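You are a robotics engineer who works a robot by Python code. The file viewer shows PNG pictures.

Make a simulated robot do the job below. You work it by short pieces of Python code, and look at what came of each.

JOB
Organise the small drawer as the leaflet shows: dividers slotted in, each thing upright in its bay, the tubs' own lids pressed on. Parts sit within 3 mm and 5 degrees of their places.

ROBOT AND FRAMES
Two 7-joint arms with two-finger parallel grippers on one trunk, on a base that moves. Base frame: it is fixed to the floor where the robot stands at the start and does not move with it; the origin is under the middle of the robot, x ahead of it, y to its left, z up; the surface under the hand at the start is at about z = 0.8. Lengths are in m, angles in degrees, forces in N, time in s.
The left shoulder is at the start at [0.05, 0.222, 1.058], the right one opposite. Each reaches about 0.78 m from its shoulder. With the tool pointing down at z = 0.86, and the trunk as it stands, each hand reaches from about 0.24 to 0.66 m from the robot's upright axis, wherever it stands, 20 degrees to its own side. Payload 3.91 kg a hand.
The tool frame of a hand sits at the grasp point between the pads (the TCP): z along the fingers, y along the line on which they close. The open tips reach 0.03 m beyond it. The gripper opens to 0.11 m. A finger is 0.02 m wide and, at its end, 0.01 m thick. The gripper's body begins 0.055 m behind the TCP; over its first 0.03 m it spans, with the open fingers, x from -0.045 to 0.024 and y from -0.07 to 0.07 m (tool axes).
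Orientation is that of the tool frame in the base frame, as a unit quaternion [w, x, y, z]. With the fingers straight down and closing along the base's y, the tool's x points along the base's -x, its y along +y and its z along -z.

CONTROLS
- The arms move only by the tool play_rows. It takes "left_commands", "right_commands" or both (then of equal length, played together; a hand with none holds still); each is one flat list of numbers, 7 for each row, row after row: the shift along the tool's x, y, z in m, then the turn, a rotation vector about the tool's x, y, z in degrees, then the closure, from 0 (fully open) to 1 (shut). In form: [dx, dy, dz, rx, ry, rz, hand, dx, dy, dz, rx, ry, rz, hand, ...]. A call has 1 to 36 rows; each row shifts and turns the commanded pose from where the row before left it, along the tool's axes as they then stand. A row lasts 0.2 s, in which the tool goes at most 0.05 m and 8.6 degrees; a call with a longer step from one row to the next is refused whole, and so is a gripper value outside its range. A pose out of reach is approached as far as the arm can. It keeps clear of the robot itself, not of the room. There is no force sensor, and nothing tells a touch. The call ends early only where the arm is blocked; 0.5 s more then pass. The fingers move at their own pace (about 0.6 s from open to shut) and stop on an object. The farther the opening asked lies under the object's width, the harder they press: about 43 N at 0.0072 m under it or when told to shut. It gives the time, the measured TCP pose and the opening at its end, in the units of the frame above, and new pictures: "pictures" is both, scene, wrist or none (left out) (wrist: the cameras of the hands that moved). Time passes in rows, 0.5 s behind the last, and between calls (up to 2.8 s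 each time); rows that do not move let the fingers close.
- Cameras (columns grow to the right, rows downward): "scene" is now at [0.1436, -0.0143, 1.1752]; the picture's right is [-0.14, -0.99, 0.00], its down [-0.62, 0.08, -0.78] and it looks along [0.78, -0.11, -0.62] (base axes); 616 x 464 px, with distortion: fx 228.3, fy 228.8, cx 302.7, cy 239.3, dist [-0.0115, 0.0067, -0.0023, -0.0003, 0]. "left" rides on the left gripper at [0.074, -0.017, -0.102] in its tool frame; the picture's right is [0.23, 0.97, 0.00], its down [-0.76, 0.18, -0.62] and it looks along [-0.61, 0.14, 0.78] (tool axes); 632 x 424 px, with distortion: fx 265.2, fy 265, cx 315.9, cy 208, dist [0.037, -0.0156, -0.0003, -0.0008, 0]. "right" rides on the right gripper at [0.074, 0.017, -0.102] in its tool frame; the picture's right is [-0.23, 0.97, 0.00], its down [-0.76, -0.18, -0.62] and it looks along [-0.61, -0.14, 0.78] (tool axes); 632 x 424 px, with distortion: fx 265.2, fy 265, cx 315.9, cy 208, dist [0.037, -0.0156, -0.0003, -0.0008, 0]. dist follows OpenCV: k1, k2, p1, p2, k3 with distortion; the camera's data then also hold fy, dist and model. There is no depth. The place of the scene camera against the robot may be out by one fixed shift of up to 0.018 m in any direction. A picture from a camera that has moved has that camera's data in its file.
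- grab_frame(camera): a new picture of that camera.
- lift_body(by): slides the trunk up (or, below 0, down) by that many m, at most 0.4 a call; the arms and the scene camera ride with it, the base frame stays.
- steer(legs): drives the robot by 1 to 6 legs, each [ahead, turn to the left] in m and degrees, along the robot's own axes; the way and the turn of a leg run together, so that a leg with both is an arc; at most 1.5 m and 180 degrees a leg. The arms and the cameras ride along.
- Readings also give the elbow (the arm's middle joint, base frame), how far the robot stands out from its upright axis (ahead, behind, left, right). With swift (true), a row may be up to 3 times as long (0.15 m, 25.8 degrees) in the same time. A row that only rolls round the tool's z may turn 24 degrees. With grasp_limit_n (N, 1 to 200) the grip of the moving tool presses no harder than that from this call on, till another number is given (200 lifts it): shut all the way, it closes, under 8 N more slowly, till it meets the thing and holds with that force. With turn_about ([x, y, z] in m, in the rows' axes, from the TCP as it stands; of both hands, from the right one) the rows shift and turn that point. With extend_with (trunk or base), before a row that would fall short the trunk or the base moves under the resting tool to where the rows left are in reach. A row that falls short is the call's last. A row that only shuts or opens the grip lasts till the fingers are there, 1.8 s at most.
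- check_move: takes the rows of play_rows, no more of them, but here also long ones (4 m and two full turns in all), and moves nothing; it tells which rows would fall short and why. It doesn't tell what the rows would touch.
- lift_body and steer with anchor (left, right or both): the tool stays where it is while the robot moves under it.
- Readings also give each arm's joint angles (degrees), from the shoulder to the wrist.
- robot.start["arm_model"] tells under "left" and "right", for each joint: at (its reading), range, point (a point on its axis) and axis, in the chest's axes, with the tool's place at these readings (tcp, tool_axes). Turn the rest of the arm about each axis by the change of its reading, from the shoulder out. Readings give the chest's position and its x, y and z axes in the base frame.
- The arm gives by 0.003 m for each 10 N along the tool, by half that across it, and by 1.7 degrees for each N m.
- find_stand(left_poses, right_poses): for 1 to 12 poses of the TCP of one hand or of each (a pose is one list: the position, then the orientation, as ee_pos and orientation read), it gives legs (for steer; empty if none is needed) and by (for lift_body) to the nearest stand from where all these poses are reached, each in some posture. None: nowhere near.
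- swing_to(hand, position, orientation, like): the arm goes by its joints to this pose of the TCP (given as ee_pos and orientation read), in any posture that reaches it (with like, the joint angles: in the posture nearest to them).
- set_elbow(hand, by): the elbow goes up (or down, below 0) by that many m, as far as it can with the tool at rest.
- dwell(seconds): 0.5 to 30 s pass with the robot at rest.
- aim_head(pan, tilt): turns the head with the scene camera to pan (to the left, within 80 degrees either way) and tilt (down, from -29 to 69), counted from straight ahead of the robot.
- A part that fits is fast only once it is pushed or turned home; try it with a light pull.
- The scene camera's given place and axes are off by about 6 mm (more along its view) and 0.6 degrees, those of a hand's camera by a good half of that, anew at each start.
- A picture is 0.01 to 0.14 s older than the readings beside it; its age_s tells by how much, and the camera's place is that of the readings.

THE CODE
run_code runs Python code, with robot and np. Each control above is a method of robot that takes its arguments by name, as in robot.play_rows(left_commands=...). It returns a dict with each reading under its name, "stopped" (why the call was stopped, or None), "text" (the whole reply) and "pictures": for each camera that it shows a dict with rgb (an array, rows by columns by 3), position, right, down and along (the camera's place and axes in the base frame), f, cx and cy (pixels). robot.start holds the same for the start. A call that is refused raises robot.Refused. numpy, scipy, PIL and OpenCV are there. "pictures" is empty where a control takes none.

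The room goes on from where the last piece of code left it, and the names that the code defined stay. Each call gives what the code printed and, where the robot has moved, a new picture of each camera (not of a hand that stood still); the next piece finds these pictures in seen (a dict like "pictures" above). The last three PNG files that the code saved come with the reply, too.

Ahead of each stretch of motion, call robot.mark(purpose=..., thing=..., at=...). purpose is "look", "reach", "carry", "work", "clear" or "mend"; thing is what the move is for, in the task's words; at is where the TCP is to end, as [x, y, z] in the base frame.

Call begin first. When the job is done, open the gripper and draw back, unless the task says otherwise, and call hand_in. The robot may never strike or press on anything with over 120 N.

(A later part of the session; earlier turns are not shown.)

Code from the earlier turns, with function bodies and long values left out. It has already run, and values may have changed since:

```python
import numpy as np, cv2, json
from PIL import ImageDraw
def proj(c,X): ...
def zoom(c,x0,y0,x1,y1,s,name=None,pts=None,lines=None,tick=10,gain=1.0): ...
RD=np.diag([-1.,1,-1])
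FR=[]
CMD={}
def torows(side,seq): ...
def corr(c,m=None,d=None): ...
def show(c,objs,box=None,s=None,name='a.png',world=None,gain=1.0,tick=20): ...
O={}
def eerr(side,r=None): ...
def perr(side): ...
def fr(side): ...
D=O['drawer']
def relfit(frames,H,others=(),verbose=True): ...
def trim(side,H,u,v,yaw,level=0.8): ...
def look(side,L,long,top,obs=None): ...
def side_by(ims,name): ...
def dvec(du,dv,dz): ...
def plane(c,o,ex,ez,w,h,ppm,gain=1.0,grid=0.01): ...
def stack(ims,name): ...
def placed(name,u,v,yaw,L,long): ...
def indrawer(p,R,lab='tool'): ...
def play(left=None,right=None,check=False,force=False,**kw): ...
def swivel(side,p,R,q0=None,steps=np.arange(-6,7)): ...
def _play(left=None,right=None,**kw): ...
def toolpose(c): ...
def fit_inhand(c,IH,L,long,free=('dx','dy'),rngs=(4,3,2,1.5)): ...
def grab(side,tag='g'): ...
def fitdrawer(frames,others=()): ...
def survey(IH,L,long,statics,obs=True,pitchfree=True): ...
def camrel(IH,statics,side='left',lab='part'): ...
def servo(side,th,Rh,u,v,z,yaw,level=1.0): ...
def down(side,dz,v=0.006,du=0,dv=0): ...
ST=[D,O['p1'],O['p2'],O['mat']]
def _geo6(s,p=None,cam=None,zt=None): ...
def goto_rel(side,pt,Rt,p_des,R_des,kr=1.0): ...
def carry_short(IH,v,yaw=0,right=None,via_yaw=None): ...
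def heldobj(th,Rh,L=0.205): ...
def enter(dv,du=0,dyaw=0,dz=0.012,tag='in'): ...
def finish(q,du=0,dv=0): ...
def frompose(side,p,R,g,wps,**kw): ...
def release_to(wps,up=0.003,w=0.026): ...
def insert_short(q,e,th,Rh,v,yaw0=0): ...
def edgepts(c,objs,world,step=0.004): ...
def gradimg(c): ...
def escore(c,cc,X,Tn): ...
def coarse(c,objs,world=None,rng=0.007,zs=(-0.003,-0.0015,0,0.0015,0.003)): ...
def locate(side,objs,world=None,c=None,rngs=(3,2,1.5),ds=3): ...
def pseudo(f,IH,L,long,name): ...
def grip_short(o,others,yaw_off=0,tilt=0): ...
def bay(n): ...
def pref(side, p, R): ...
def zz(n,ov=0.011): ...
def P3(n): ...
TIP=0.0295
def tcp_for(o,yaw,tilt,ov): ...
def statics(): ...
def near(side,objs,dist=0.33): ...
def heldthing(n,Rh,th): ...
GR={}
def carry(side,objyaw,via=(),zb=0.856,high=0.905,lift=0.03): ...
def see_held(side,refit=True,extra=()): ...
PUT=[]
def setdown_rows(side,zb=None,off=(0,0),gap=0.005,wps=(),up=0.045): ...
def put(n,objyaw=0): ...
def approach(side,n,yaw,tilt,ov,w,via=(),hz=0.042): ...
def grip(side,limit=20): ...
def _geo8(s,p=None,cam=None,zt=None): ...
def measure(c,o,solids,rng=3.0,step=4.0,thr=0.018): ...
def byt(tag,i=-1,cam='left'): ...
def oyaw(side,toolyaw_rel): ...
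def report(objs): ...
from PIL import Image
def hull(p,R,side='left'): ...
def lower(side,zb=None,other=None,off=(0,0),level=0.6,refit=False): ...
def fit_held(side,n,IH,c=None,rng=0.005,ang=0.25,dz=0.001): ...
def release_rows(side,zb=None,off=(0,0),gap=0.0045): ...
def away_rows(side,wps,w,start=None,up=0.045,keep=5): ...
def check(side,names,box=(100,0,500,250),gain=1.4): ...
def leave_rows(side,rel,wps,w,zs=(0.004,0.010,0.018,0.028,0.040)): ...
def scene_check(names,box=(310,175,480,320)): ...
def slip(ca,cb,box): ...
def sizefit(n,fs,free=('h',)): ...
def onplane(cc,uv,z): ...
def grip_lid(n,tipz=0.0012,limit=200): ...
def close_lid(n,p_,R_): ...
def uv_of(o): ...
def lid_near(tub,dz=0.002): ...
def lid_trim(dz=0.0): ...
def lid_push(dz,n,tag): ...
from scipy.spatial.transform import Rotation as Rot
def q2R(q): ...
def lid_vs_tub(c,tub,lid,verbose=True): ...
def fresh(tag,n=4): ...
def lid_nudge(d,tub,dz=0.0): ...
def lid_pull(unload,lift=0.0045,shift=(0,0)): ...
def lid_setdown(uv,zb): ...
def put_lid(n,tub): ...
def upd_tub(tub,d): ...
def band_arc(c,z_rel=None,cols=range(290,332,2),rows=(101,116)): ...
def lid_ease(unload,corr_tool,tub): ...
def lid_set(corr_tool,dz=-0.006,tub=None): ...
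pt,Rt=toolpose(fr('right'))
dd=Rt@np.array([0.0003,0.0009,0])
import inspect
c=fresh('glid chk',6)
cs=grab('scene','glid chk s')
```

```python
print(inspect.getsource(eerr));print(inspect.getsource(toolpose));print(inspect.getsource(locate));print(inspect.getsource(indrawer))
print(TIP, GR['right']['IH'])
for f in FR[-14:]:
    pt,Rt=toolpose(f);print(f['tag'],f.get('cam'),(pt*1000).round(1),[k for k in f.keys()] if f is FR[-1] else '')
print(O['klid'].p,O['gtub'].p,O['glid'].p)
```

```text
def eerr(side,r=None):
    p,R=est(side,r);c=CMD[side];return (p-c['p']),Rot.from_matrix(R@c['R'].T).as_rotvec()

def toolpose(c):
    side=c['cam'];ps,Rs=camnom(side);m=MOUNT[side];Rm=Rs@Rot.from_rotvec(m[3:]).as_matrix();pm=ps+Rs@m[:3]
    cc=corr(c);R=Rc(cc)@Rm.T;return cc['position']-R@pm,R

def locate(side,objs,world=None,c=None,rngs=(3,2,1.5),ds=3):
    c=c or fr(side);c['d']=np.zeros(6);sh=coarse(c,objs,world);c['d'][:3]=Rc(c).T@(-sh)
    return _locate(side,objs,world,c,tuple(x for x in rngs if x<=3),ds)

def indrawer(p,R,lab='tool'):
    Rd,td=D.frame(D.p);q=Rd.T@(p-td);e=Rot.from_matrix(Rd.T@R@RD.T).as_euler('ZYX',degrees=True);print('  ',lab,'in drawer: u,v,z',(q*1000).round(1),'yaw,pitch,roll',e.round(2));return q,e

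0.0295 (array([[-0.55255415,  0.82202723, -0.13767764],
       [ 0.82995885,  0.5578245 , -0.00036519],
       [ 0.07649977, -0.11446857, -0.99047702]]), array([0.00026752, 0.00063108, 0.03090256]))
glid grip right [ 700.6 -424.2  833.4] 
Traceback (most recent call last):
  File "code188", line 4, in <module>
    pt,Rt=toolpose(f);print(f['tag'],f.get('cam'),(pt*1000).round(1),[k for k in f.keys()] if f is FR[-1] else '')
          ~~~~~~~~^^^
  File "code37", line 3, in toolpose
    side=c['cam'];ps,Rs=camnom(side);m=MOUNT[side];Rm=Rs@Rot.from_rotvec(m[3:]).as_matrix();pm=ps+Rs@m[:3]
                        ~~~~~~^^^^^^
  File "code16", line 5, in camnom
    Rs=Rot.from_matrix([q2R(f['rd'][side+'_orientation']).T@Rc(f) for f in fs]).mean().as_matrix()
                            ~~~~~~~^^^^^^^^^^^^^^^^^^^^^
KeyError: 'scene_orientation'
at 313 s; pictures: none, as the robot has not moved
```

```python
Rd,td=D.frame(D.p)
fs=[f for f in FR[-22:] if f['cam']=='right']
for f in fs:
    pt,Rt=toolpose(f);print(f['tag'],(pt*1000).round(1),(np.array(f['rd']['right_ee_pos'])*1000).round(1),np.round(f['rd'].get('right_joints',f['rd'].get('right_joint_angles',[0])),1))
print(fs[-1]['rd'].keys())
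print(O['klid'].p,O['gtub'].p,O['glid'].p)
pt,Rt=toolpose(fs[-1]);w=0.0585
print('opening',fs[-1]['rd'].get('right_opening'))
```

```text
klid back2 [559.6  27.6 884.2] [560.4  26.7 884.4] [0]
glid hover [ 695.5 -425.4  877.6] [ 695.5 -425.8  877.2] [0]
glid hover2 [ 693.7 -424.8  876.9] [ 695.5 -425.8  877.2] [0]
glid down [ 701.2 -424.1  835.4] [ 700.5 -424.1  835.8] [0]
glid down2 [ 697.8 -424.   834.8] [ 700.5 -424.1  835.8] [0]
glid grip [ 700.6 -424.2  833.4] [ 700.1 -424.4  831.6] [0]
glid over [569.9  85.6 904.3] [570.4  86.  904.9] [0]
glid over2 [569.8  86.5 904.5] [570.4  86.  904.9] [0]
glid near [572.1  86.8 892.1] [572.6  86.5 892.7] [0]
glid near2 [572.1  86.8 892. ] [572.6  86.5 892.7] [0]
glid nudge [571.4  85.7 891.4] [572.2  86.5 892.6] [0]
glid nudge2 [571.7  86.8 891.7] [572.2  86.5 892.6] [0]
glid nudge [571.1  85.5 891.4] [570.5  86.2 892.6] [0]
glid nudge2 [571.2  86.3 891.3] [570.5  86.2 892.6] [0]
glid chk [571.3  86.6 891.8] [570.5  86.2 892.6] [0]
dict_keys(['stopped', 't', 'left_ee_pos', 'left_orientation', 'left_width', 'left_joint angles', 'left_elbow', 'right_ee_pos', 'right_orientation', 'right_width', 'right_joint angles', 'right_elbow', "right joints allow a turn about the tool's z of", 'trunk travel left (down, up)', 'robot x, y, heading', 'stands out', 'chest position', 'chest axes', 'head pan, tilt', 'cmd'])
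{'x': np.float64(0.5599635442530142), 'y': np.float64(0.027601309245451632), 'r': 0.0266, 'h': 0.009, 'z0': 0.8525} {'x': np.float64(0.5737009313752665), 'y': np.float64(0.0820213814409057), 'r': 0.0233, 'h': np.float64(0.047245988058317284), 'ri': 0.0204, 'z0': 0.8108} {'x': np.float64(0.6995302835587982), 'y': np.float64(-0.42722089560535353), 'r': 0.0266, 'h': 0.009}
opening None
at 313 s; pictures: none, as the robot has not moved
```

```python
for f in [f for f in FR[-75:] if f['cam']=='right' and not f['tag'].endswith('2')]:
    cm=f['rd']['cmd']
    try:
        cp=cm['right']['p'] if isinstance(cm['right'],dict) else cm['right'][0]
    except Exception as e:
        print(cm);break
    print('%-14s'%f['tag'],(cp*1000).round(1),'read err',((np.array(f['rd']['right_ee_pos'])-cp)*1000).round(1),'cam err',((toolpose(f)[0]-cp)*1000).round(1),np.round(f['rd']['right_joint angles'],1),round(f['rd']['right_width'],4),np.round(f['rd']['chest position'],4))
pt,Rt=toolpose(fr('right'));w=fr('right')['rd']['right_width']
for s in(-1,1):
    for x in(-0.01,0.01):
        for y in(w/2,w/2+0.01):
            P=pt+Rt@[x,s*y,TIP];q=Rd.T@(P-td);print(s,x,round(y,4),(q*1000).round(1),'r from klid',round(np.hypot(P[0]-O['klid'].p['x'],P[1]-O['klid'].p['y'])*1000,1))
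print(D.p)
```

```text
plid near      [699.5  -4.9 891.1] read err [1.8 0.1 1.1] cam err [ 0.1 -0.1  0.9] [  99.1   18.3 -111.8   95.5  -82.8   70.7   14.7] 0.0522 [0.3297 0.2137 1.1368]
plid trim      [698.7  -3.3 890.4] read err [1.5 0.9 0.1] cam err [-0.3  0.3  0.6] [  99.1   18.1 -111.9   95.8  -82.9   70.5   15.1] 0.0522 [0.3296 0.2138 1.1368]
plid set       [698.7  -3.3 882.4] read err [2.2 0.8 6.8] cam err [0.  0.7 6.9] [  99.    17.9 -112.2   96.   -84.    70.1   16. ] 0.0522 [0.3291 0.2148 1.1371]
plid eased     [699.3  -4.2 889.9] read err [2.8 1.1 0. ] cam err [-0.2  1.5  0.2] [  98.9   18.  -111.8   95.5  -83.    70.6   15.1] 0.0522 [0.3303 0.2141 1.1377]
plid nudge     [699.6  -5.4 889.9] read err [ 0.7  1.4 -0.1] cam err [1.2 0.4 1. ] [  98.9   18.1 -111.8   95.5  -83.    70.6   14.9] 0.0522 [0.3304 0.214  1.1378]
plid press     [699.6  -5.4 876.9] read err [2.6 2.4 6.5] cam err [-0.3  1.1  6.7] [  98.    18.  -112.2   94.9  -83.6   70.    14.6] 0.0522 [0.329  0.2146 1.1365]
plid pull      [700.3  -3.8 888. ] read err [ 1.6 -1.1 -0.1] cam err [ 0.8 -1.3 -0.2] [  98.5   18.2 -111.8   95.3  -83.3   70.6   14.8] 0.0522 [0.3304 0.2143 1.138 ]
plid back      [700.9  -1.5 884.2] read err [ 0.8 -0.6  0.6] cam err [ 1.3 -0.   0.5] [  98.    17.7 -111.9   95.1  -83.7   70.2   15.2] 0.0522 [0.3304 0.2142 1.1381]
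klid hover     [ 708.  -326.7  876.5] read err [0.5 2.8 0.5] cam err [ 0.3  1.4 -1.1] [  89.6   37.6 -106.8   55.3  -80.3   76.1 -129. ] 0.068 [0.3305 0.2138 1.14  ]
klid down      [ 709.  -328.1  833.2] read err [ 0.3 -0.9 -0.8] cam err [-1.3 -0.3  0.5] [  84.5   35.6 -106.6   50.8  -80.7   71.8 -131.4] 0.068 [0.3304 0.2138 1.14  ]
klid grip      [ 709.3 -326.3  832. ] read err [0.6 1.3 0.5] cam err [ 1.   0.1 -0.1] [  84.4   35.5 -106.7   51.1  -80.9   71.6 -131. ] 0.052 [0.3305 0.2138 1.14  ]
klid over      [559.7  27.3 904.4] read err [ 2.2 -0.4  0.4] cam err [ 1.3 -0.7 -0.1] [  99.9   28.2 -108.6  129.6  -92.2   73.8  -45.5] 0.052 [0.3297 0.213  1.1354]
klid near      [557.9  27.5 891.9] read err [ 1.3 -0.  -0.1] cam err [ 2.   0.6 -0.8] [  99.3   27.6 -110.7  129.6  -94.3   72.2  -44.6] 0.052 [0.3307 0.2127 1.1347]
klid set       [557.7  26.8 885.9] read err [1.7 1.  5.5] cam err [1.4 0.3 4.8] [  99.    28.2 -111.   129.9  -95.    71.7  -44.4] 0.052 [0.3296 0.2143 1.1346]
klid eased     [558.4  27.2 891.4] read err [ 2.  -0.3  0.2] cam err [1.8 0.8 0.2] [  99.2   27.7 -110.7  129.7  -94.4   72.2  -44.1] 0.052 [0.3317 0.2143 1.1345]
klid set       [558.6  27.3 885.4] read err [1.4 1.5 1.2] cam err [2.5 0.8 0. ] [  98.4   27.5 -111.2  129.4  -95.4   71.8  -43.9] 0.052 [0.3318 0.2143 1.1346]
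klid press     [558.6  27.3 873.4] read err [ 3.5  1.8 11.7] cam err [1.5 1.8 9.5] [  97.9   27.2 -111.5  129.2  -96.4   71.7  -43.7] 0.0518 [0.3294 0.2146 1.1357]
klid pull      [558.6  26.1 887.7] read err [ 1.9 -0.7  0. ] cam err [ 1.8 -0.1  0.6] [  98.5   28.1 -110.9  129.6  -95.2   72.2  -44.3] 0.0518 [0.3297 0.2128 1.1346]
klid back      [558.9  27.2 884. ] read err [ 1.5 -0.5  0.4] cam err [0.7 0.2 1.1] [  98.1   27.7 -111.2  129.4  -95.8   72.   -44. ] 0.0518 [0.3297 0.2128 1.1346]
glid hover     [ 697.2 -423.8  878.6] read err [-1.7 -2.  -1.4] cam err [-1.7 -1.6 -1. ] [  87.6   37.5 -106.3   37.9  -81.1   71.  -148.5] 0.0679 [0.3299 0.2134 1.1408]
glid down      [ 700.8 -422.8  834.5] read err [-0.3 -1.3  1.3] cam err [ 0.4 -1.3  0.9] [  82.    34.1 -105.4   31.9  -80.5   66.5 -150.6] 0.0679 [0.3299 0.2134 1.1408]
glid grip      [ 700.2 -422.5  832.3] read err [-0.1 -1.9 -0.7] cam err [ 0.4 -1.7  1.2] [  81.5   33.3 -105.1   30.1  -80.1   67.  -151.7] 0.0523 [0.3297 0.2136 1.1409]
glid over      [570.9  85.1 905.3] read err [-0.5  0.9 -0.4] cam err [-1.   0.6 -1. ] [  99.7   10.6 -107.2  125.8  -95.4   78.7  -30.5] 0.0513 [0.3298 0.2134 1.1404]
glid near      [572.3  83.8 892.1] read err [0.3 2.7 0.6] cam err [-0.2  3.  -0.1] [  98.2   10.1 -108.8  124.8  -97.4   77.9  -30.4] 0.0513 [0.3298 0.2134 1.1404]
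glid nudge     [571.3  83.  890.6] read err [0.9 3.5 2. ] cam err [0.1 2.6 0.8] [  98.2   10.2 -108.9  125.   -97.6   77.8  -30.3] 0.0513 [0.3298 0.2136 1.1405]
glid nudge     [570.7  82.3 889.8] read err [-0.2  3.9  2.8] cam err [0.4 3.2 1.6] [  98.2   10.3 -108.9  125.1  -97.7   77.8  -30.3] 0.0513 [0.3298 0.2137 1.1404]
glid chk       [570.7  82.3 889.8] read err [-0.2  3.9  2.8] cam err [0.6 4.3 1.9] [  98.2   10.3 -108.9  125.1  -97.7   77.8  -30.3] 0.0513 [0.3298 0.2137 1.1404]
-1 -0.01 0.0256 [-83.1   1.7 863.9] r from klid 34.2
-1 -0.01 0.0357 [-90.4  -5.1 863.9] r from klid 31.3
-1 0.01 0.0256 [-96.6  16.2 861.2] r from klid 52.8
-1 0.01 0.0357 [-103.9    9.4  861.2] r from klid 51.0
1 -0.01 0.0256 [-45.6  36.7 863.9] r from klid 72.5
1 -0.01 0.0357 [-38.3  43.6 863.9] r from klid 81.7
1 0.01 0.0256 [-59.1  51.2 861.2] r from klid 83.0
1 0.01 0.0357 [-51.8  58.  861.2] r from klid 91.1
{'x': np.float64(0.6371781394545547), 'y': np.float64(0.04212655209794651), 'yaw': np.float64(-12.339490052579782), 'b': np.float64(0.09958605037951788), 'a': np.float64(0.1325754639709217), 'w': np.float64(0.010391866086867988), 'zr': np.float64(0.8468919714793821), 'zf': np.float64(0.810494473823788), 'fw': np.float64(0.11922830289504548), 'f0': np.float64(0.010559256221763322), 'f1': np.float64(0.024134224877303198), 'fz': np.float64(0.8757973047194325), 'pl': np.float64(0.0404746817731496), 'ps': np.float64(0.06127312538408732), 'sw': np.float64(0.005816153549305144), 'ou': np.float64(0.00015686600085238625), 'ov': np.float64(0.00013870218925857153)}
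at 313 s; pictures: none, as the robot has not moved
```

```python
am=robot.start['arm_model']['right']
print(am.keys() if isinstance(am,dict) else type(am))
for k,v in (am.items() if isinstance(am,dict) else enumerate(am)):
    print(k,v)
rd=fr('right')['rd'];print({k:v for k,v in rd.items() if k!='cmd'})
c=CMD['right']
o=robot.check_move(right_commands=torows('right',[(c['p']+[0,0,-0.006],c['R'],1.0),(c['p']+[0,0,-0.018],c['R'],1.0)]));print(o['text'])
```

```text
dict_keys(['at', 'range', 'point', 'axis', 'slides', 'tcp', 'tool_axes'])
at [117.18, 32.85, -83.8, 75.82, -71.43, 115.16, -131.54]
range [[-66.0, 170.0], [-23.0, 147.0], [-147.0, 147.0], [2.0, 144.0], [-164.0, 164.0], [-115.0, 115.0], [-172.0, 172.0]]
point [[0.05, -0.1578, 0.0], [0.05, -0.2222, 0.0], [0.1167, -0.2707, 0.0343], [0.281, -0.3669, 0.1211], [0.3487, -0.3192, 0.1661], [0.4663, -0.1866, 0.2495], [0.4663, -0.1866, 0.1945]]
axis [[0.0, -1.0, 0.0], [0.4568, 0.0, -0.8896], [0.7474, -0.5424, 0.3838], [-0.5062, -0.0907, 0.8576], [0.6004, 0.6769, 0.4259], [-0.7481, 0.6636, 0.0], [0.0006, 0.0006, -1.0]]
slides [False, False, False, False, False, False, False]
tcp [0.4664, -0.1865, 0.0595]
tool_axes [[-1.0, 0.0006, -0.0006], [0.0006, 1.0, 0.0006], [0.0006, 0.0006, -1.0]]
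{'stopped': None, 't': 313.3, 'left_ee_pos': [0.7529, 0.3915, 0.9701], 'left_orientation': [-0.001, 0.966, -0.258, -0.001], 'left_width': 0.1099, 'left_joint angles': [111.5, 87.2, -107.1, 129.7, -86.4, 92.9, 37.5], 'left_elbow': [0.6258, 0.6505, 1.1467], 'right_ee_pos': [0.5705, 0.0862, 0.8926], 'right_orientation': [0.061, 0.494, 0.866, -0.033], 'right_width': 0.0513, 'right_joint angles': [98.2, 10.3, -108.9, 125.1, -97.7, 77.8, -30.3], 'right_elbow': [0.5322, -0.1637, 1.1744], "right joints allow a turn about the tool's z of": [210.0, -140.0], 'trunk travel left (down, up)': [-0.38, 0.103], 'robot x, y, heading': [0.3286, 0.2114, -24.9], 'stands out': [0.41, 0.293, 0.582, 0.325], 'chest position': [0.3298, 0.2137, 1.1404], 'chest axes': [[0.9068, -0.4216, 0.0002], [0.4216, 0.9068, -0.0002], [-0.0001, 0.0003, 1.0]], 'head pan, tilt': [25.0, 62.0]}
every row is in reach
at 313 s; pictures: scene
```

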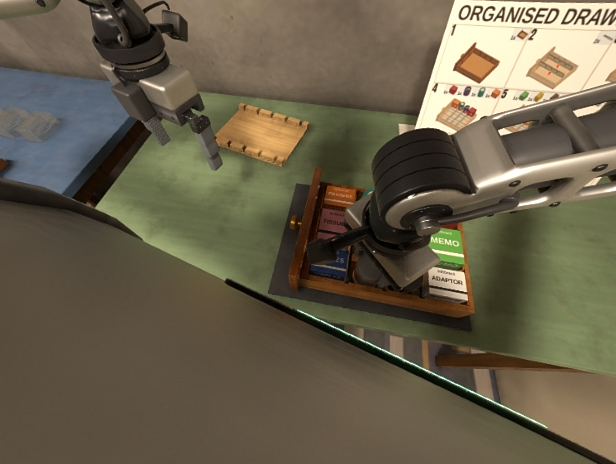

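```python
print({n:{k:round(float(v),4) for k,v in O[n].p.items()} for n in('ptub','ktub','gtub')})
E=[]
for f in [f for f in FR if f['cam']=='right' and 'cmd' in f['rd'] and not f['tag'].endswith('2')]:
    try: cp=f['rd']['cmd']['right']['p'];cR=f['rd']['cmd']['right']['R']
    except Exception: cp,cR=f['rd']['cmd']['right'][:2]
    e=(np.array(f['rd']['right_ee_pos'])-cp)*1000;w=np.degrees(Rot.from_matrix(q2R(f['rd']['right_orientation'])@cR.T).as_rotvec())
    E.append((f['tag'],e.round(1),w.round(2)))
for t,e,w in E:
    if np.hypot(e[0],e[1])>2.5 or t.startswith(('glid','klid')): print('%-16s'%t,e,w)
print(len(E))
def fk(q):
    am=robot.start['arm_model']['right'];P=np.array(am['point']);A=np.array(am['axis']);p=np.array(am['tcp']);R=np.array(am['tool_axes']).T
    for i in range(6,-1,-1):
        Q=Rot.from_rotvec(A[i]/np.linalg.norm(A[i])*np.radians(q[i]-am['at'][i])).as_matrix();p=P[i]+Q@(p-P[i]);R=Q@R
    C=np.array(rd['chest axes']).T;return np.array(rd['chest position'])+C@p,C@R
q=np.array(rd['right_joint angles']);p0,R0=fk(q);print(p0)
J=np.array([np.r_[(fk(q+0.1*np.eye(7)[i])[0]-p0)*1000,np.degrees(Rot.from_matrix(fk(q+0.1*np.eye(7)[i])[1]@R0.T).as_rotvec())]/0.1 for i in range(7)]).T
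print(J.round(2));print(np.linalg.pinv(J)@np.r_[0.1,3.5,2.2,0.04,-0.07,-0.08])
```

```text
{'ptub': {'x': 0.7001, 'y': -0.0022, 'r': 0.0233, 'h': 0.0485, 'ri': 0.0204, 'z0': 0.8108}, 'ktub': {'x': 0.56, 'y': 0.0276, 'r': 0.0233, 'h': 0.0475, 'ri': 0.0204, 'z0': 0.8108}, 'gtub': {'x': 0.5737, 'y': 0.082, 'r': 0.0233, 'h': 0.0472, 'ri': 0.0204, 'z0': 0.8108}}
red above        [ 4.6  0.6 -2. ] [0.04 0.25 0.36]
ptub grip        [ 3.7  0.1 -1.4] [0.06 0.05 0.15]
ptub above       [-2.6 -0.3  1. ] [-0.17  0.26  0.32]
orange over      [-3.5  1.7  2.1] [ 0.19 -0.05  0.13]
right wait       [-2.7  0.8  0. ] [ 0.03 -0.16  0.07]
brown hover      [-3.9 -1.1  3.1] [ 0.47 -0.07  0.01]
pink hover       [-3.9 -1.3  3.3] [ 0.47 -0.07  0.01]
plid eased       [2.8 1.1 0. ] [-0.16  0.06  0.14]
plid press       [2.6 2.4 6.5] [-0.02 -0.02  0.14]
klid hover       [0.5 2.8 0.5] [ 0.11  0.2  -0.19]
klid down        [ 0.3 -0.9 -0.8] [0.   0.04 0.1 ]
klid grip        [0.6 1.3 0.5] [-0.05 -0.06  0.25]
klid over        [ 2.2 -0.4  0.4] [-0.21  0.09  0.26]
klid near        [ 1.3 -0.  -0.1] [-0.16  0.22  0.11]
klid set         [1.7 1.  5.5] [ 0.08 -0.05 -0.15]
klid eased       [ 2.  -0.3  0.2] [-0.16  0.22 -0.15]
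klid set         [1.4 1.5 1.2] [-0.06  0.16 -0.15]
klid press       [ 3.5  1.8 11.7] [-0.23 -0.14 -0.15]
klid pull        [ 1.9 -0.7  0. ] [-0.12  0.06 -0.41]
klid back        [ 1.5 -0.5  0.4] [-0.12  0.06 -0.25]
glid hover       [-1.7 -2.  -1.4] [ 0.32  0.17 -0.05]
glid down        [-0.3 -1.3  1.3] [-0.04 -0.12 -0.14]
glid grip        [-0.1 -1.9 -0.7] [ 0.16  0.03 -0.17]
glid over        [-0.5  0.9 -0.4] [ 0.15 -0.07  0.  ]
glid near        [0.3 2.7 0.6] [ 0.03  0.19 -0.01]
glid nudge       [0.9 3.5 2. ] [ 0.08  0.03 -0.16]
glid nudge       [-0.2  3.9  2.8] [ 0.01 -0.07 -0.05]
glid chk         [-0.2  3.9  2.8] [ 0.01 -0.07 -0.05]
56
[0.57161437 0.08533376 0.89384564]
[[ 3.9   1.88  2.23 -5.7  -3.23 -0.   -0.  ]
 [-1.81 -4.46  4.19  0.94 -0.03 -3.29 -0.  ]
 [ 3.9   0.52  4.23  0.07 -0.23  0.39  0.  ]
 [-0.42  0.13  0.81  0.06  0.02 -1.    0.07]
 [-0.91 -0.06 -0.57  0.32  0.95 -0.01 -0.12]
 [ 0.   -0.99  0.14  0.94 -0.32 -0.07 -0.99]]
[ 0.13469386 -0.60789238  0.47383954 -0.17849898  0.41908877  0.23388224
  0.43142663]
at 313 s; pictures: none, as the robot has not moved
```

```python
H,d=lid_set([0.0,0.0],dz=-0.005,tub='gtub')
zoom(fr('right'),200,60,440,240,5,gain=2.0).save('a.png')
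```

```text
glid set rows 4 t 314.5 stopped None {"right joints allow a turn about the tool's z of": [210.0, -140.0]} chest [0.3295, 0.2138, 1.1404]
   right [0.5702, 0.0843, 0.8887] err [-0.5  2.   3.9] [ 0.19  0.24 -0.01] w 0.0516 q [97.9, 10.6, -109.3, 125.0, -98.1, 77.5, -30.6]
  fused err right [0.  1.9 4.1] [ 0.17  0.21 -0.01]
  locate n 380 med 0.33 d [ 0.4 -1.4 -0.4] [-0.01 -0.19 -0.13]
   glid base in drawer: u,v,z [-70.9  25.4 857.9] yaw,pitch,roll [9.04 0.28 0.11]
   off bay centre (mm) [-0.4 -0. ]
   lowest tip over base 0.1
   asked -5.0 went -3.2 (np.float64(317.27), np.float64(103.47), np.float64(0.0285), 5)
glid set2 lid-tub in tool [ 0.84 -0.48] tub moved [0.4  0.35] lid moved [ 0.98  0.17 -0.11] [('gtub', 14, np.float64(0.15)), ('hglid', 11, np.float64(0.4))]
at 314 s; pictures: scene, right, a.png
```

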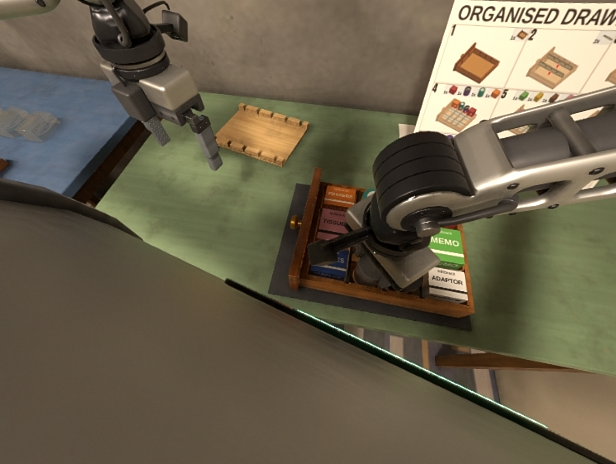

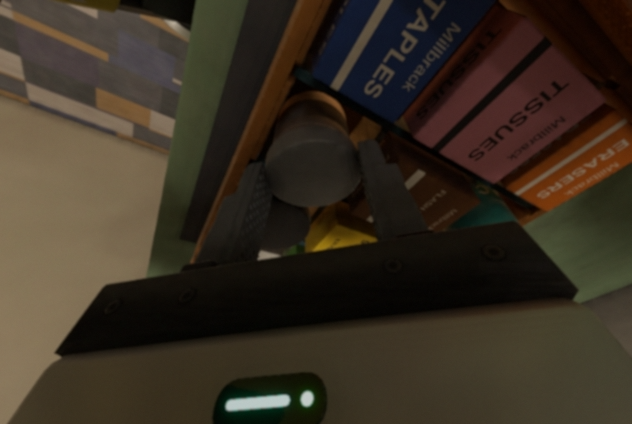

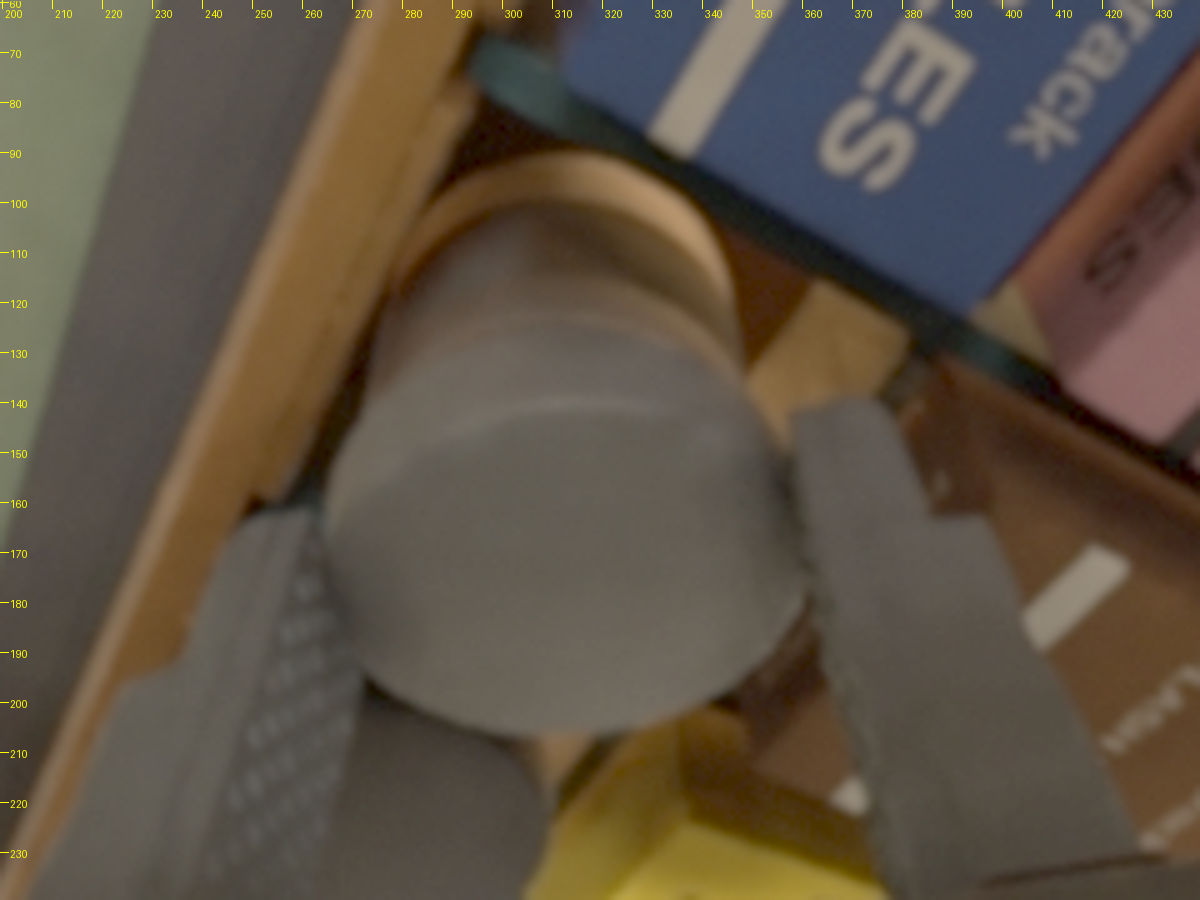

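```python
ca=byt('glid chk',cam='right') if False else [f for f in FR if f['tag']=='glid chk' and f['cam']=='right'][-1]
cb=fresh('glid tilt',8)
I=Image.new('RGB',(1680,1120));I.paste(zoom(ca,255,75,375,235,7,gain=2.6),(0,0));I.paste(zoom(cb,255,75,375,235,7,gain=2.6),(840,0));I.save('a.png')
```

```text
at 314 s; pictures: a.png
```

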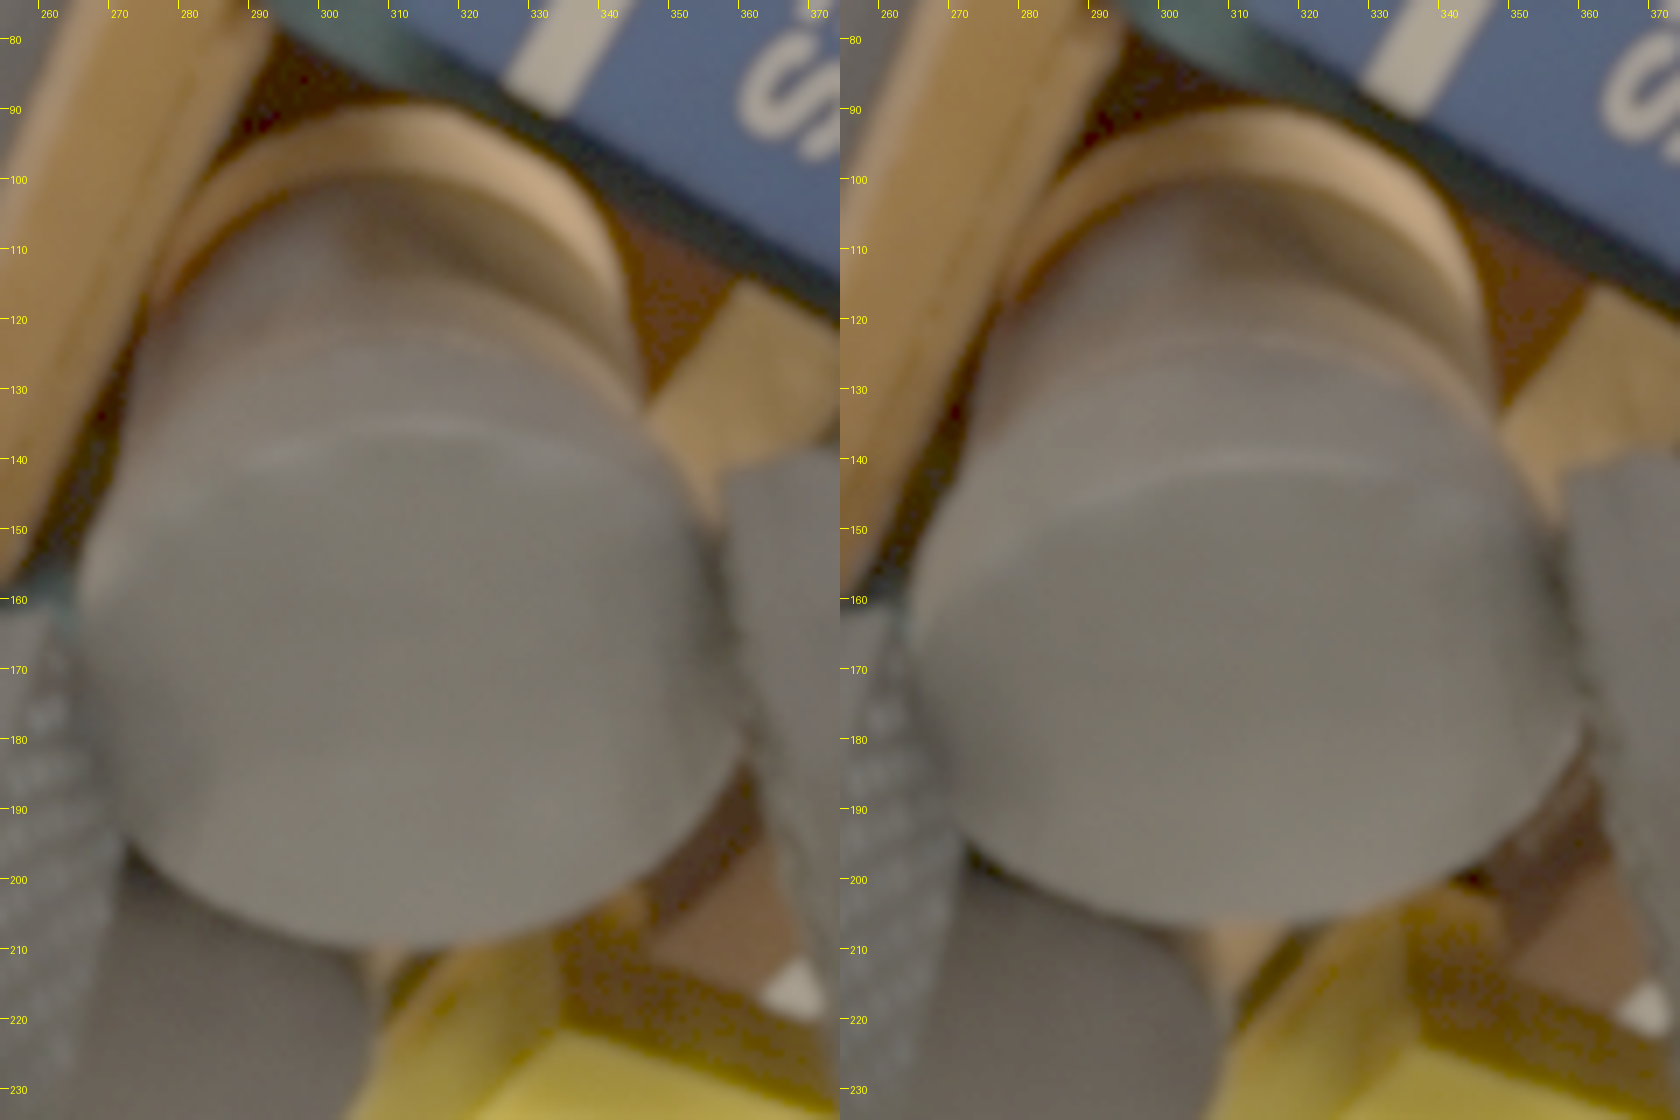

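```python
from scipy.optimize import least_squares
from scipy.ndimage import map_coordinates, gaussian_filter
def lid_outline(c):
    g=gaussian_filter(c['rgb'].astype(float).mean(2),0.7);near=[];far=[]
    for x in range(290,336,3):
        ys=np.arange(131,152,0.1);v=map_coordinates(g,[ys,np.full_like(ys,x)],order=3);v2=map_coordinates(gaussian_filter(g,2.5),[ys,np.full_like(ys,x)],order=3)
        k=np.argmax(v-v2);near.append((x,ys[k]))
    rgb=gaussian_filter(c['rgb'].astype(float),(0.7,0.7,0))
    for a in np.radians(np.r_[15:165:6]):
        rs=np.arange(0.82,1.15,0.005);X=313+47*rs*np.cos(a);Y=172+36*rs*np.sin(a)
        v=np.stack([map_coordinates(rgb[...,k],[Y,X],order=3) for k in range(3)],1);dv=np.linalg.norm(np.gradient(v,axis=0),axis=1);k=np.argmax(dv)
        if 3<k<len(rs)-4 and 274<X[k]<359: far.append((X[k],Y[k]))
    return np.array(near),np.array(far)
def lid_fit(c,IH,rn=0.0258):
    near,far=lid_outline(c);cc=corr(c);pt,Rt=toolpose(c);th=np.linspace(0,2*np.pi,721)
    def model(x,r):
        R=Rot.from_rotvec(np.radians([x[3],x[4],0])).as_matrix()@IH[0];t=IH[1]+np.array(x[:3])/1000
        P=np.c_[r*np.cos(th),r*np.sin(th),np.full_like(th,0.009)]@R.T+t;return proj(cc,P@Rt.T+pt)
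    def dist(uv,pts):
        ctr=uv.mean(0);out=[]
        for p in pts:
            k=np.argmin(((uv-p)**2).sum(1));tg=uv[(k+1)%720]-uv[k-1];n=np.array([tg[1],-tg[0]]);n/=np.linalg.norm(n);n*=np.sign(n@(uv[k]-ctr));out.append(n@(p-uv[k]))
        return np.array(out)
    def res(x): return np.r_[dist(model(x,rn),near),dist(model(x,0.0263),far),x[1]/0.3,x[2]/0.5,x[3]/0.7,x[0]/1.5]
    s=least_squares(res,np.zeros(5),loss='soft_l1',f_scale=0.4,diff_step=None,x_scale=1,jac='3-point');return s.x,s.fun,near,far,model
IH0=GR['right']['IH'];I=Image.new('RGB',(1680,1120))
for i,c in enumerate((ca,cb)):
    c['d']=np.zeros(6);x,r,near,far,model=lid_fit(c,IH0);print(c['tag'],x.round(2),np.median(abs(r)).round(2))
    Z=zoom(c,255,75,375,235,7,gain=2.6);Dr=ImageDraw.Draw(Z)
    for P,col in((model(x,0.0263)[::8],(0,255,255)),(near,(255,0,0)),(far,(255,0,0))):
        for u,v in P:a,b=(u-255+.5)*7,(v-75+.5)*7;Dr.ellipse([a-1.5,b-1.5,a+1.5,b+1.5],fill=col)
    I.paste(Z,(840*i,0))
I.save('a.png')
```

```text
glid chk [-0.64  0.06 -0.06 -0.01  0.03] 0.2
glid tilt [-0.17  0.03 -0.04  0.54  6.81] 0.11
at 314 s; pictures: a.png
```

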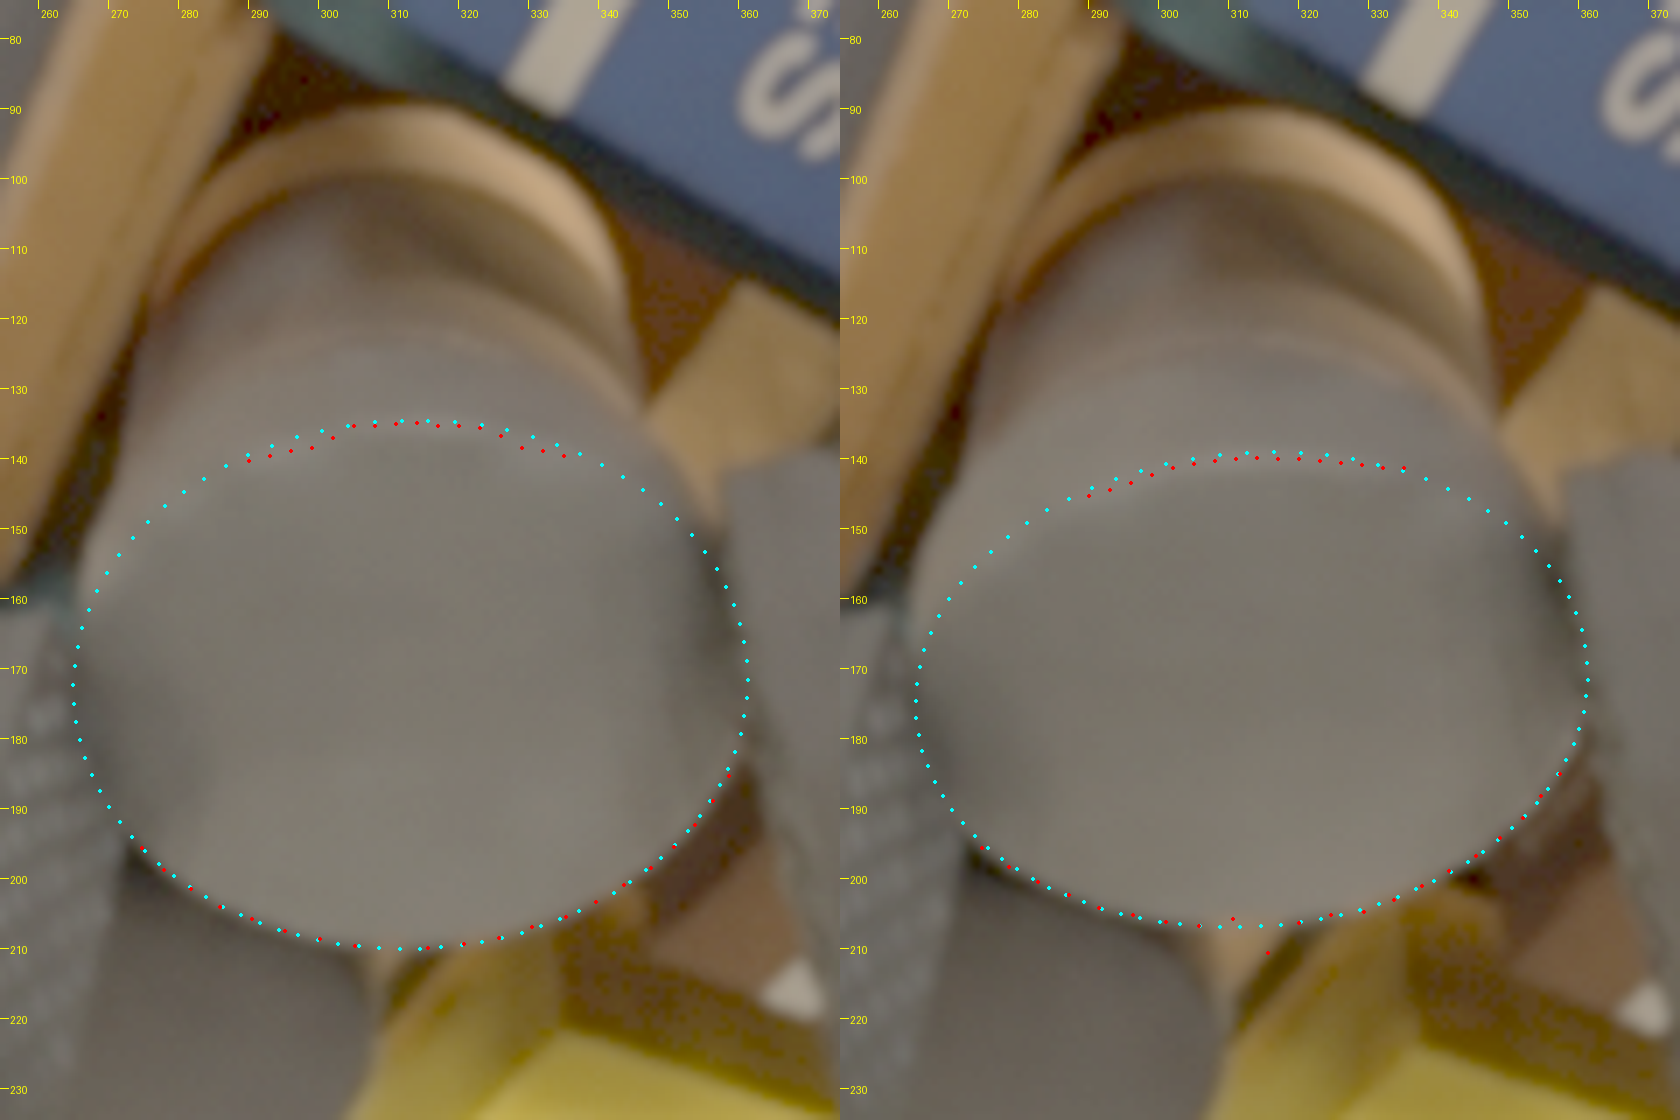

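```python
g=GR['right'];xa=lid_fit(ca,IH0)[0];xb=lid_fit(cb,IH0)[0]
def IHof(x): return (Rot.from_rotvec(np.radians([x[3],x[4],0])).as_matrix()@IH0[0],IH0[1]+np.array(x[:3])/1000)
IHb=IHof(xb);IHa=IHof(xa)
S_=ST+PUT
I=Image.new('RGB',(1680,1120))
for i,(c,IH) in enumerate(((ca,IHa),(cb,IHb))):
    c['d']=np.zeros(6);pt,Rt=toolpose(c);H=heldthing('glid',Rt@IH[0],pt+Rt@IH[1]);pt,Rt=locate('right',S_,S_+[H],c=c);H=heldthing('glid',Rt@IH[0],pt+Rt@IH[1])
    indrawer(pt+Rt@IH[1],Rt@IH[0]@RD,'lid')
    I.paste(show(c,[H,O['gtub']],box=(255,75,375,235),s=7,name=None,world=S_+[H],gain=2.6),(840*i,0))
I.save('a.png')
I=Image.new('RGB',(1800,1000))
for i,t in enumerate(('klid back2','glid over2')):
    c=[f for f in FR if f['tag']==t and f['cam']=='right'][-1];uv=proj(corr(c),np.array([[O['gtub'].p['x'],O['gtub'].p['y'],0.845]]))[0].astype(int)
    I.paste(zoom(c,uv[0]-75,max(0,uv[1]-80),uv[0]+75,max(0,uv[1]-80)+160,6,gain=2.4),(900*i,0))
I.save('b.png')
```

```text
locate n 388 med 0.28 d [ 0.7 -0.3 -1. ] [ 0.07 -0.08 -0.28]
   lid in drawer: u,v,z [-70.3  26.5 861.2] yaw,pitch,roll [9.12 0.08 0.14]
  locate n 380 med 0.32 d [ 0.4 -1.3 -0.4] [ 0.01 -0.17 -0.15]
   lid in drawer: u,v,z [-70.8  25.3 857.9] yaw,pitch,roll [9.2  4.52 5.49]
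at 314 s; pictures: a.png, b.png
```

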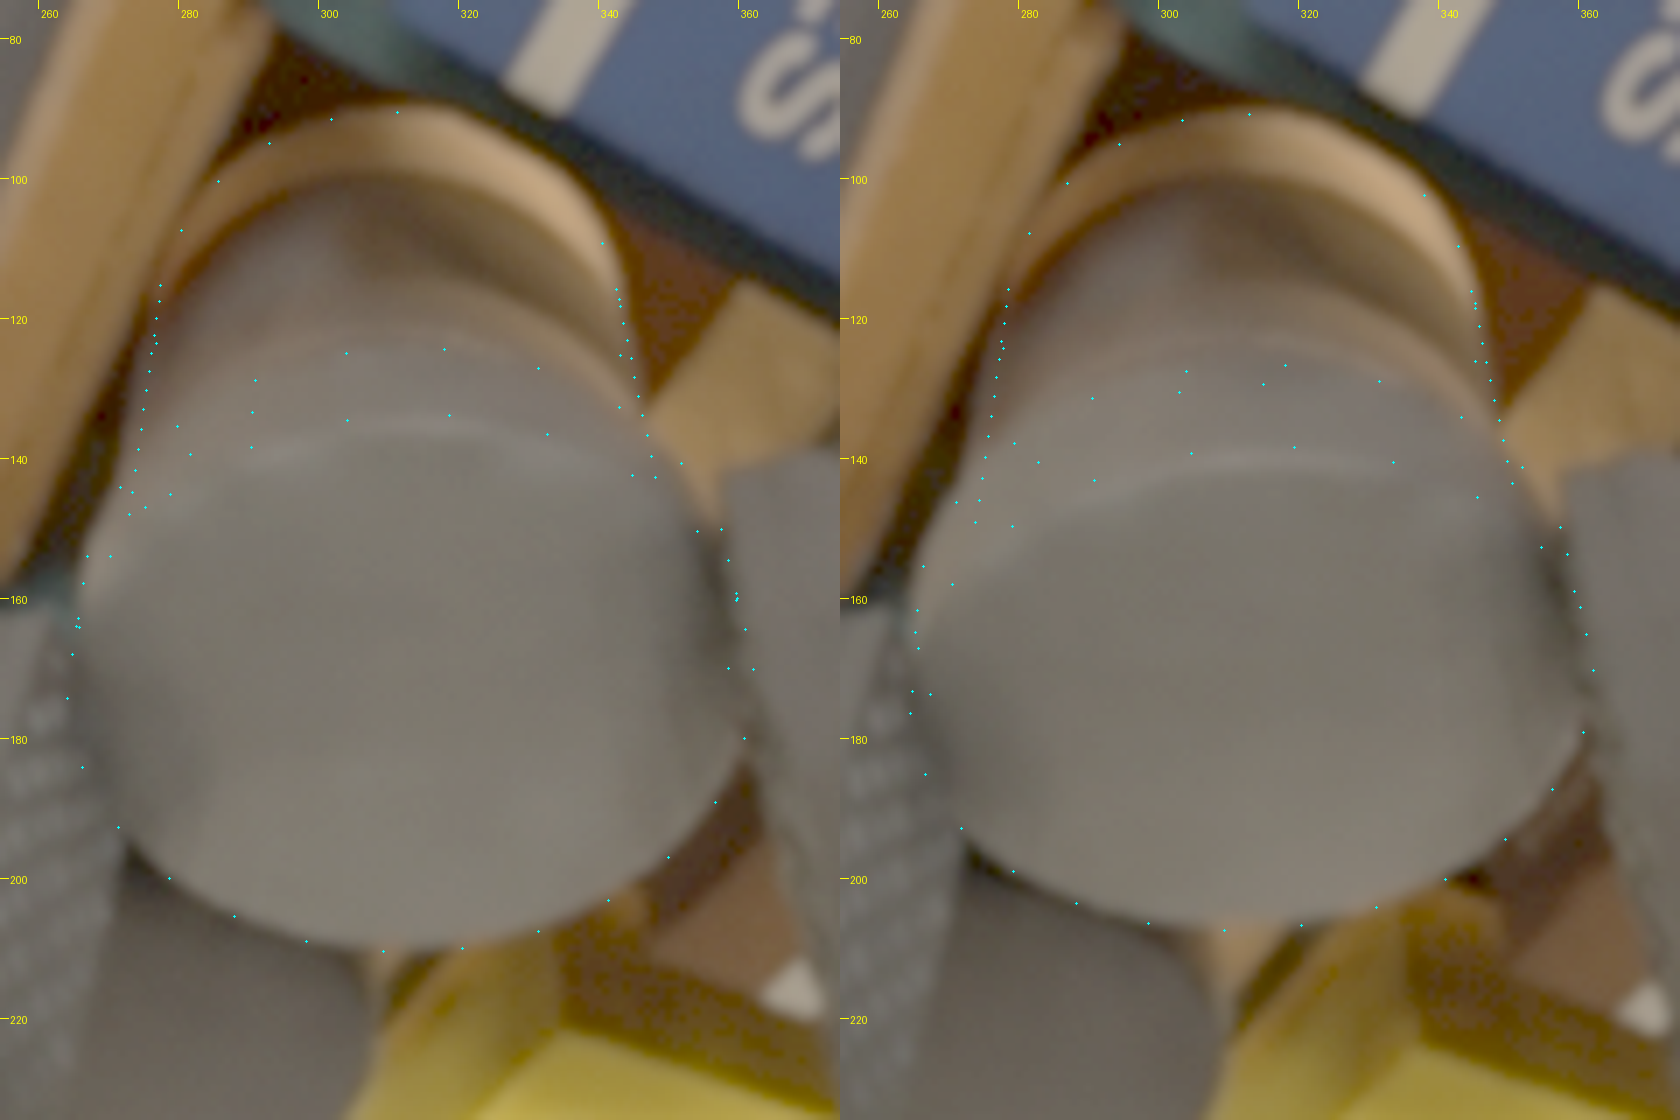

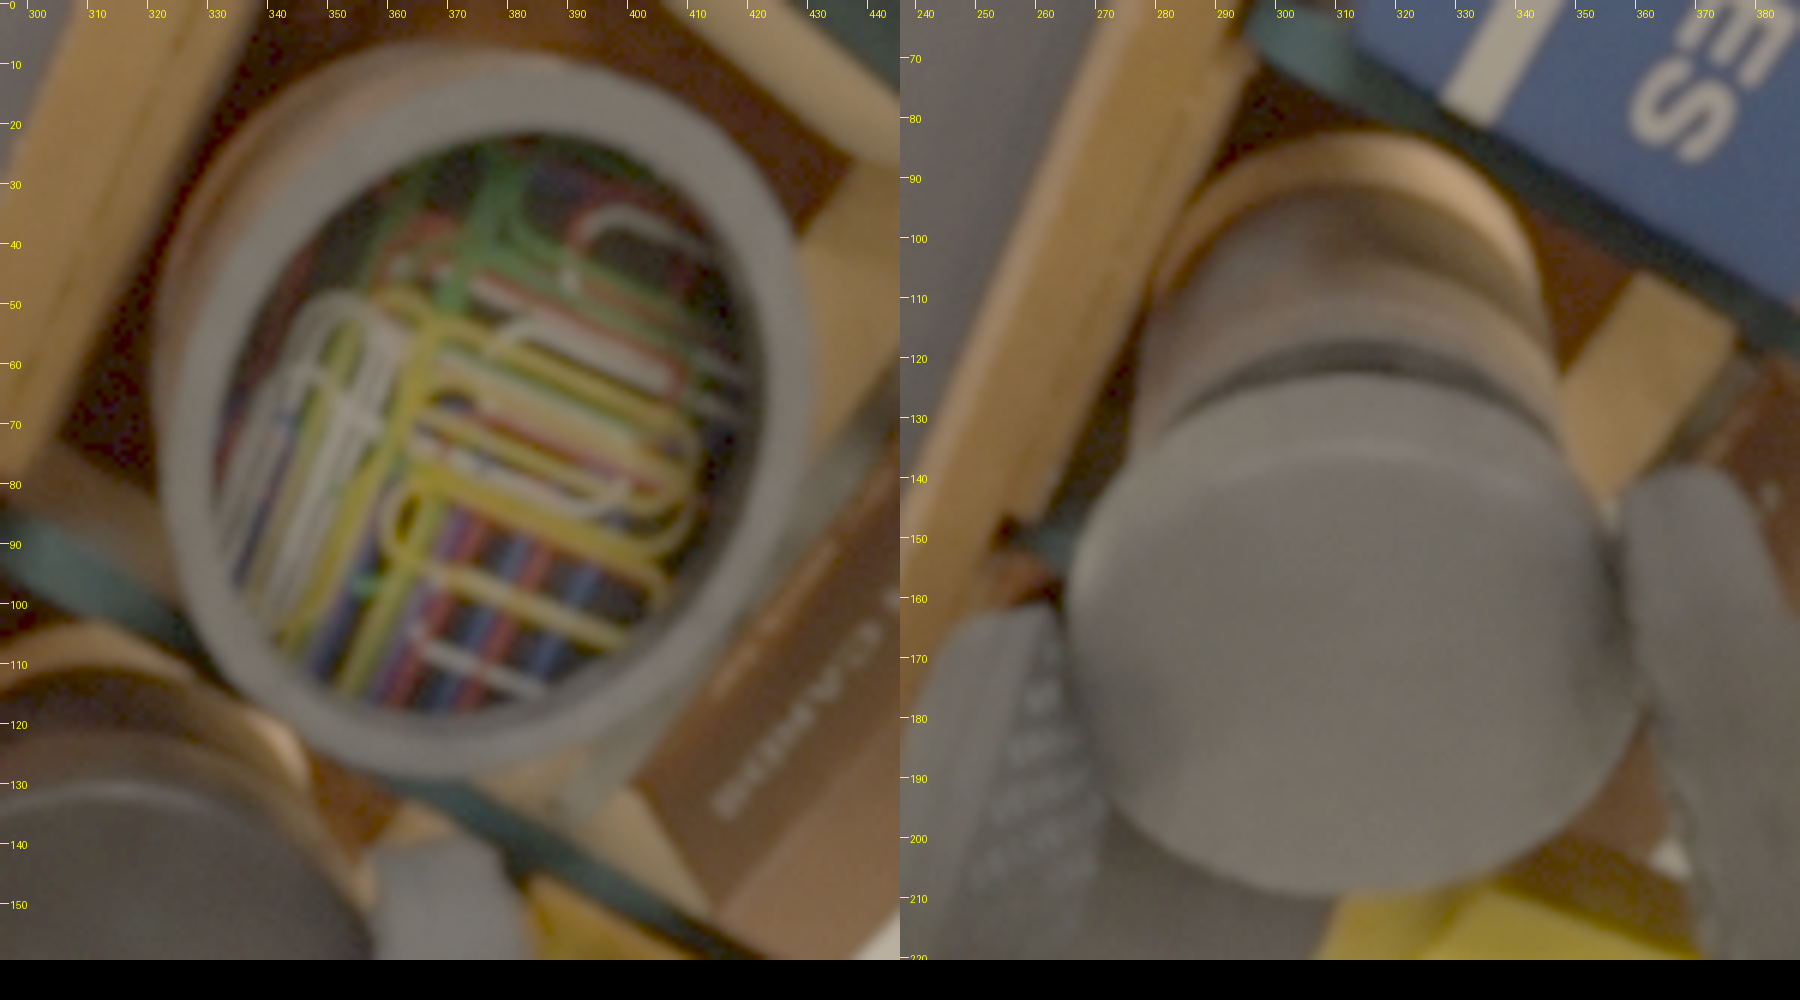

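```python
def circ(c,ctr,r,z,R=np.eye(3),n=90):
    th=np.linspace(0,2*np.pi,n);return proj(corr(c),np.c_[r*np.cos(th),r*np.sin(th),np.full_like(th,z)]@R.T+ctr)
def draw(c,box,s,curves,gain=2.6,hp=False):
    c2=dict(c)
    if hp:
        g_=c['rgb'].astype(float);g_=128+6*(gaussian_filter(g_,(0.8,0.8,0))-gaussian_filter(g_,(4,4,0)));c2['rgb']=np.clip(g_,0,255).astype(np.uint8);gain=1.0
    Z=zoom(c2,*box,s,gain=gain);Dr=ImageDraw.Draw(Z)
    for P,col in curves:
        for u,v in P:a,b=(u-box[0]+.5)*s,(v-box[1]+.5)*s;Dr.ellipse([a-1.2,b-1.2,a+1.2,b+1.2],fill=col)
    return Z
T=O['gtub'].p;ct=np.array([T['x'],T['y'],0]);I=Image.new('RGB',(1890,1260))
co=[f for f in FR if f['tag']=='glid over2' and f['cam']=='right'][-1]
for i,(c,IH) in enumerate(((co,IHa),(ca,IHa),(cb,IHb))):
    c['d']=np.zeros(6);pt,Rt=toolpose(c);H=heldthing('glid',Rt@IH[0],pt+Rt@IH[1]);pt,Rt=locate('right',S_,S_+[H],c=c);Rh=Rt@IH[0];th_=pt+Rt@IH[1]
    cv=[(circ(c,ct,0.0233,0.858),(255,0,0)),(circ(c,ct,0.0204,0.858),(255,128,0)),(circ(c,ct,0.0233,0.8108),(255,0,255)),(circ(c,th_,0.0266,0,Rh),(0,255,255)),(circ(c,th_,0.0266,0.009,Rh),(0,255,0))]
    I.paste(draw(c,(260,75,365,180),6,cv),(630*i,0));I.paste(draw(c,(260,75,365,180),6,[],hp=True),(630*i,630))
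I.save('a.png')
```

```text
Traceback (most recent call last):
  File "code20", line 24, in _geo4
    E,So=_geo3(s,p,cam,zt);p=p or s.p
         ~~~~~^^^^^^^^^^^^
  File "code20", line 4, in _geo2
    E,So=_geo1(s,p,cam,zt);p=p or s.p
         ~~~~~^^^^^^^^^^^^
  File "code17", line 5, in _geo
    E,So=_geo0(s,p,cam,zt);p=p or s.p
         ~~~~~^^^^^^^^^^^^
  File "code14", line 28, in geo
    r=p['r'];E=circ(p.get('rt',r),z0+p['h'])+circ(r,z0)
               ~~~~^^^^^^^^^^^^^^^^^^^^^^^^^
TypeError: circ() missing 2 required positional arguments: 'r' and 'z'
at 314 s; pictures: none, as the robot has not moved
```

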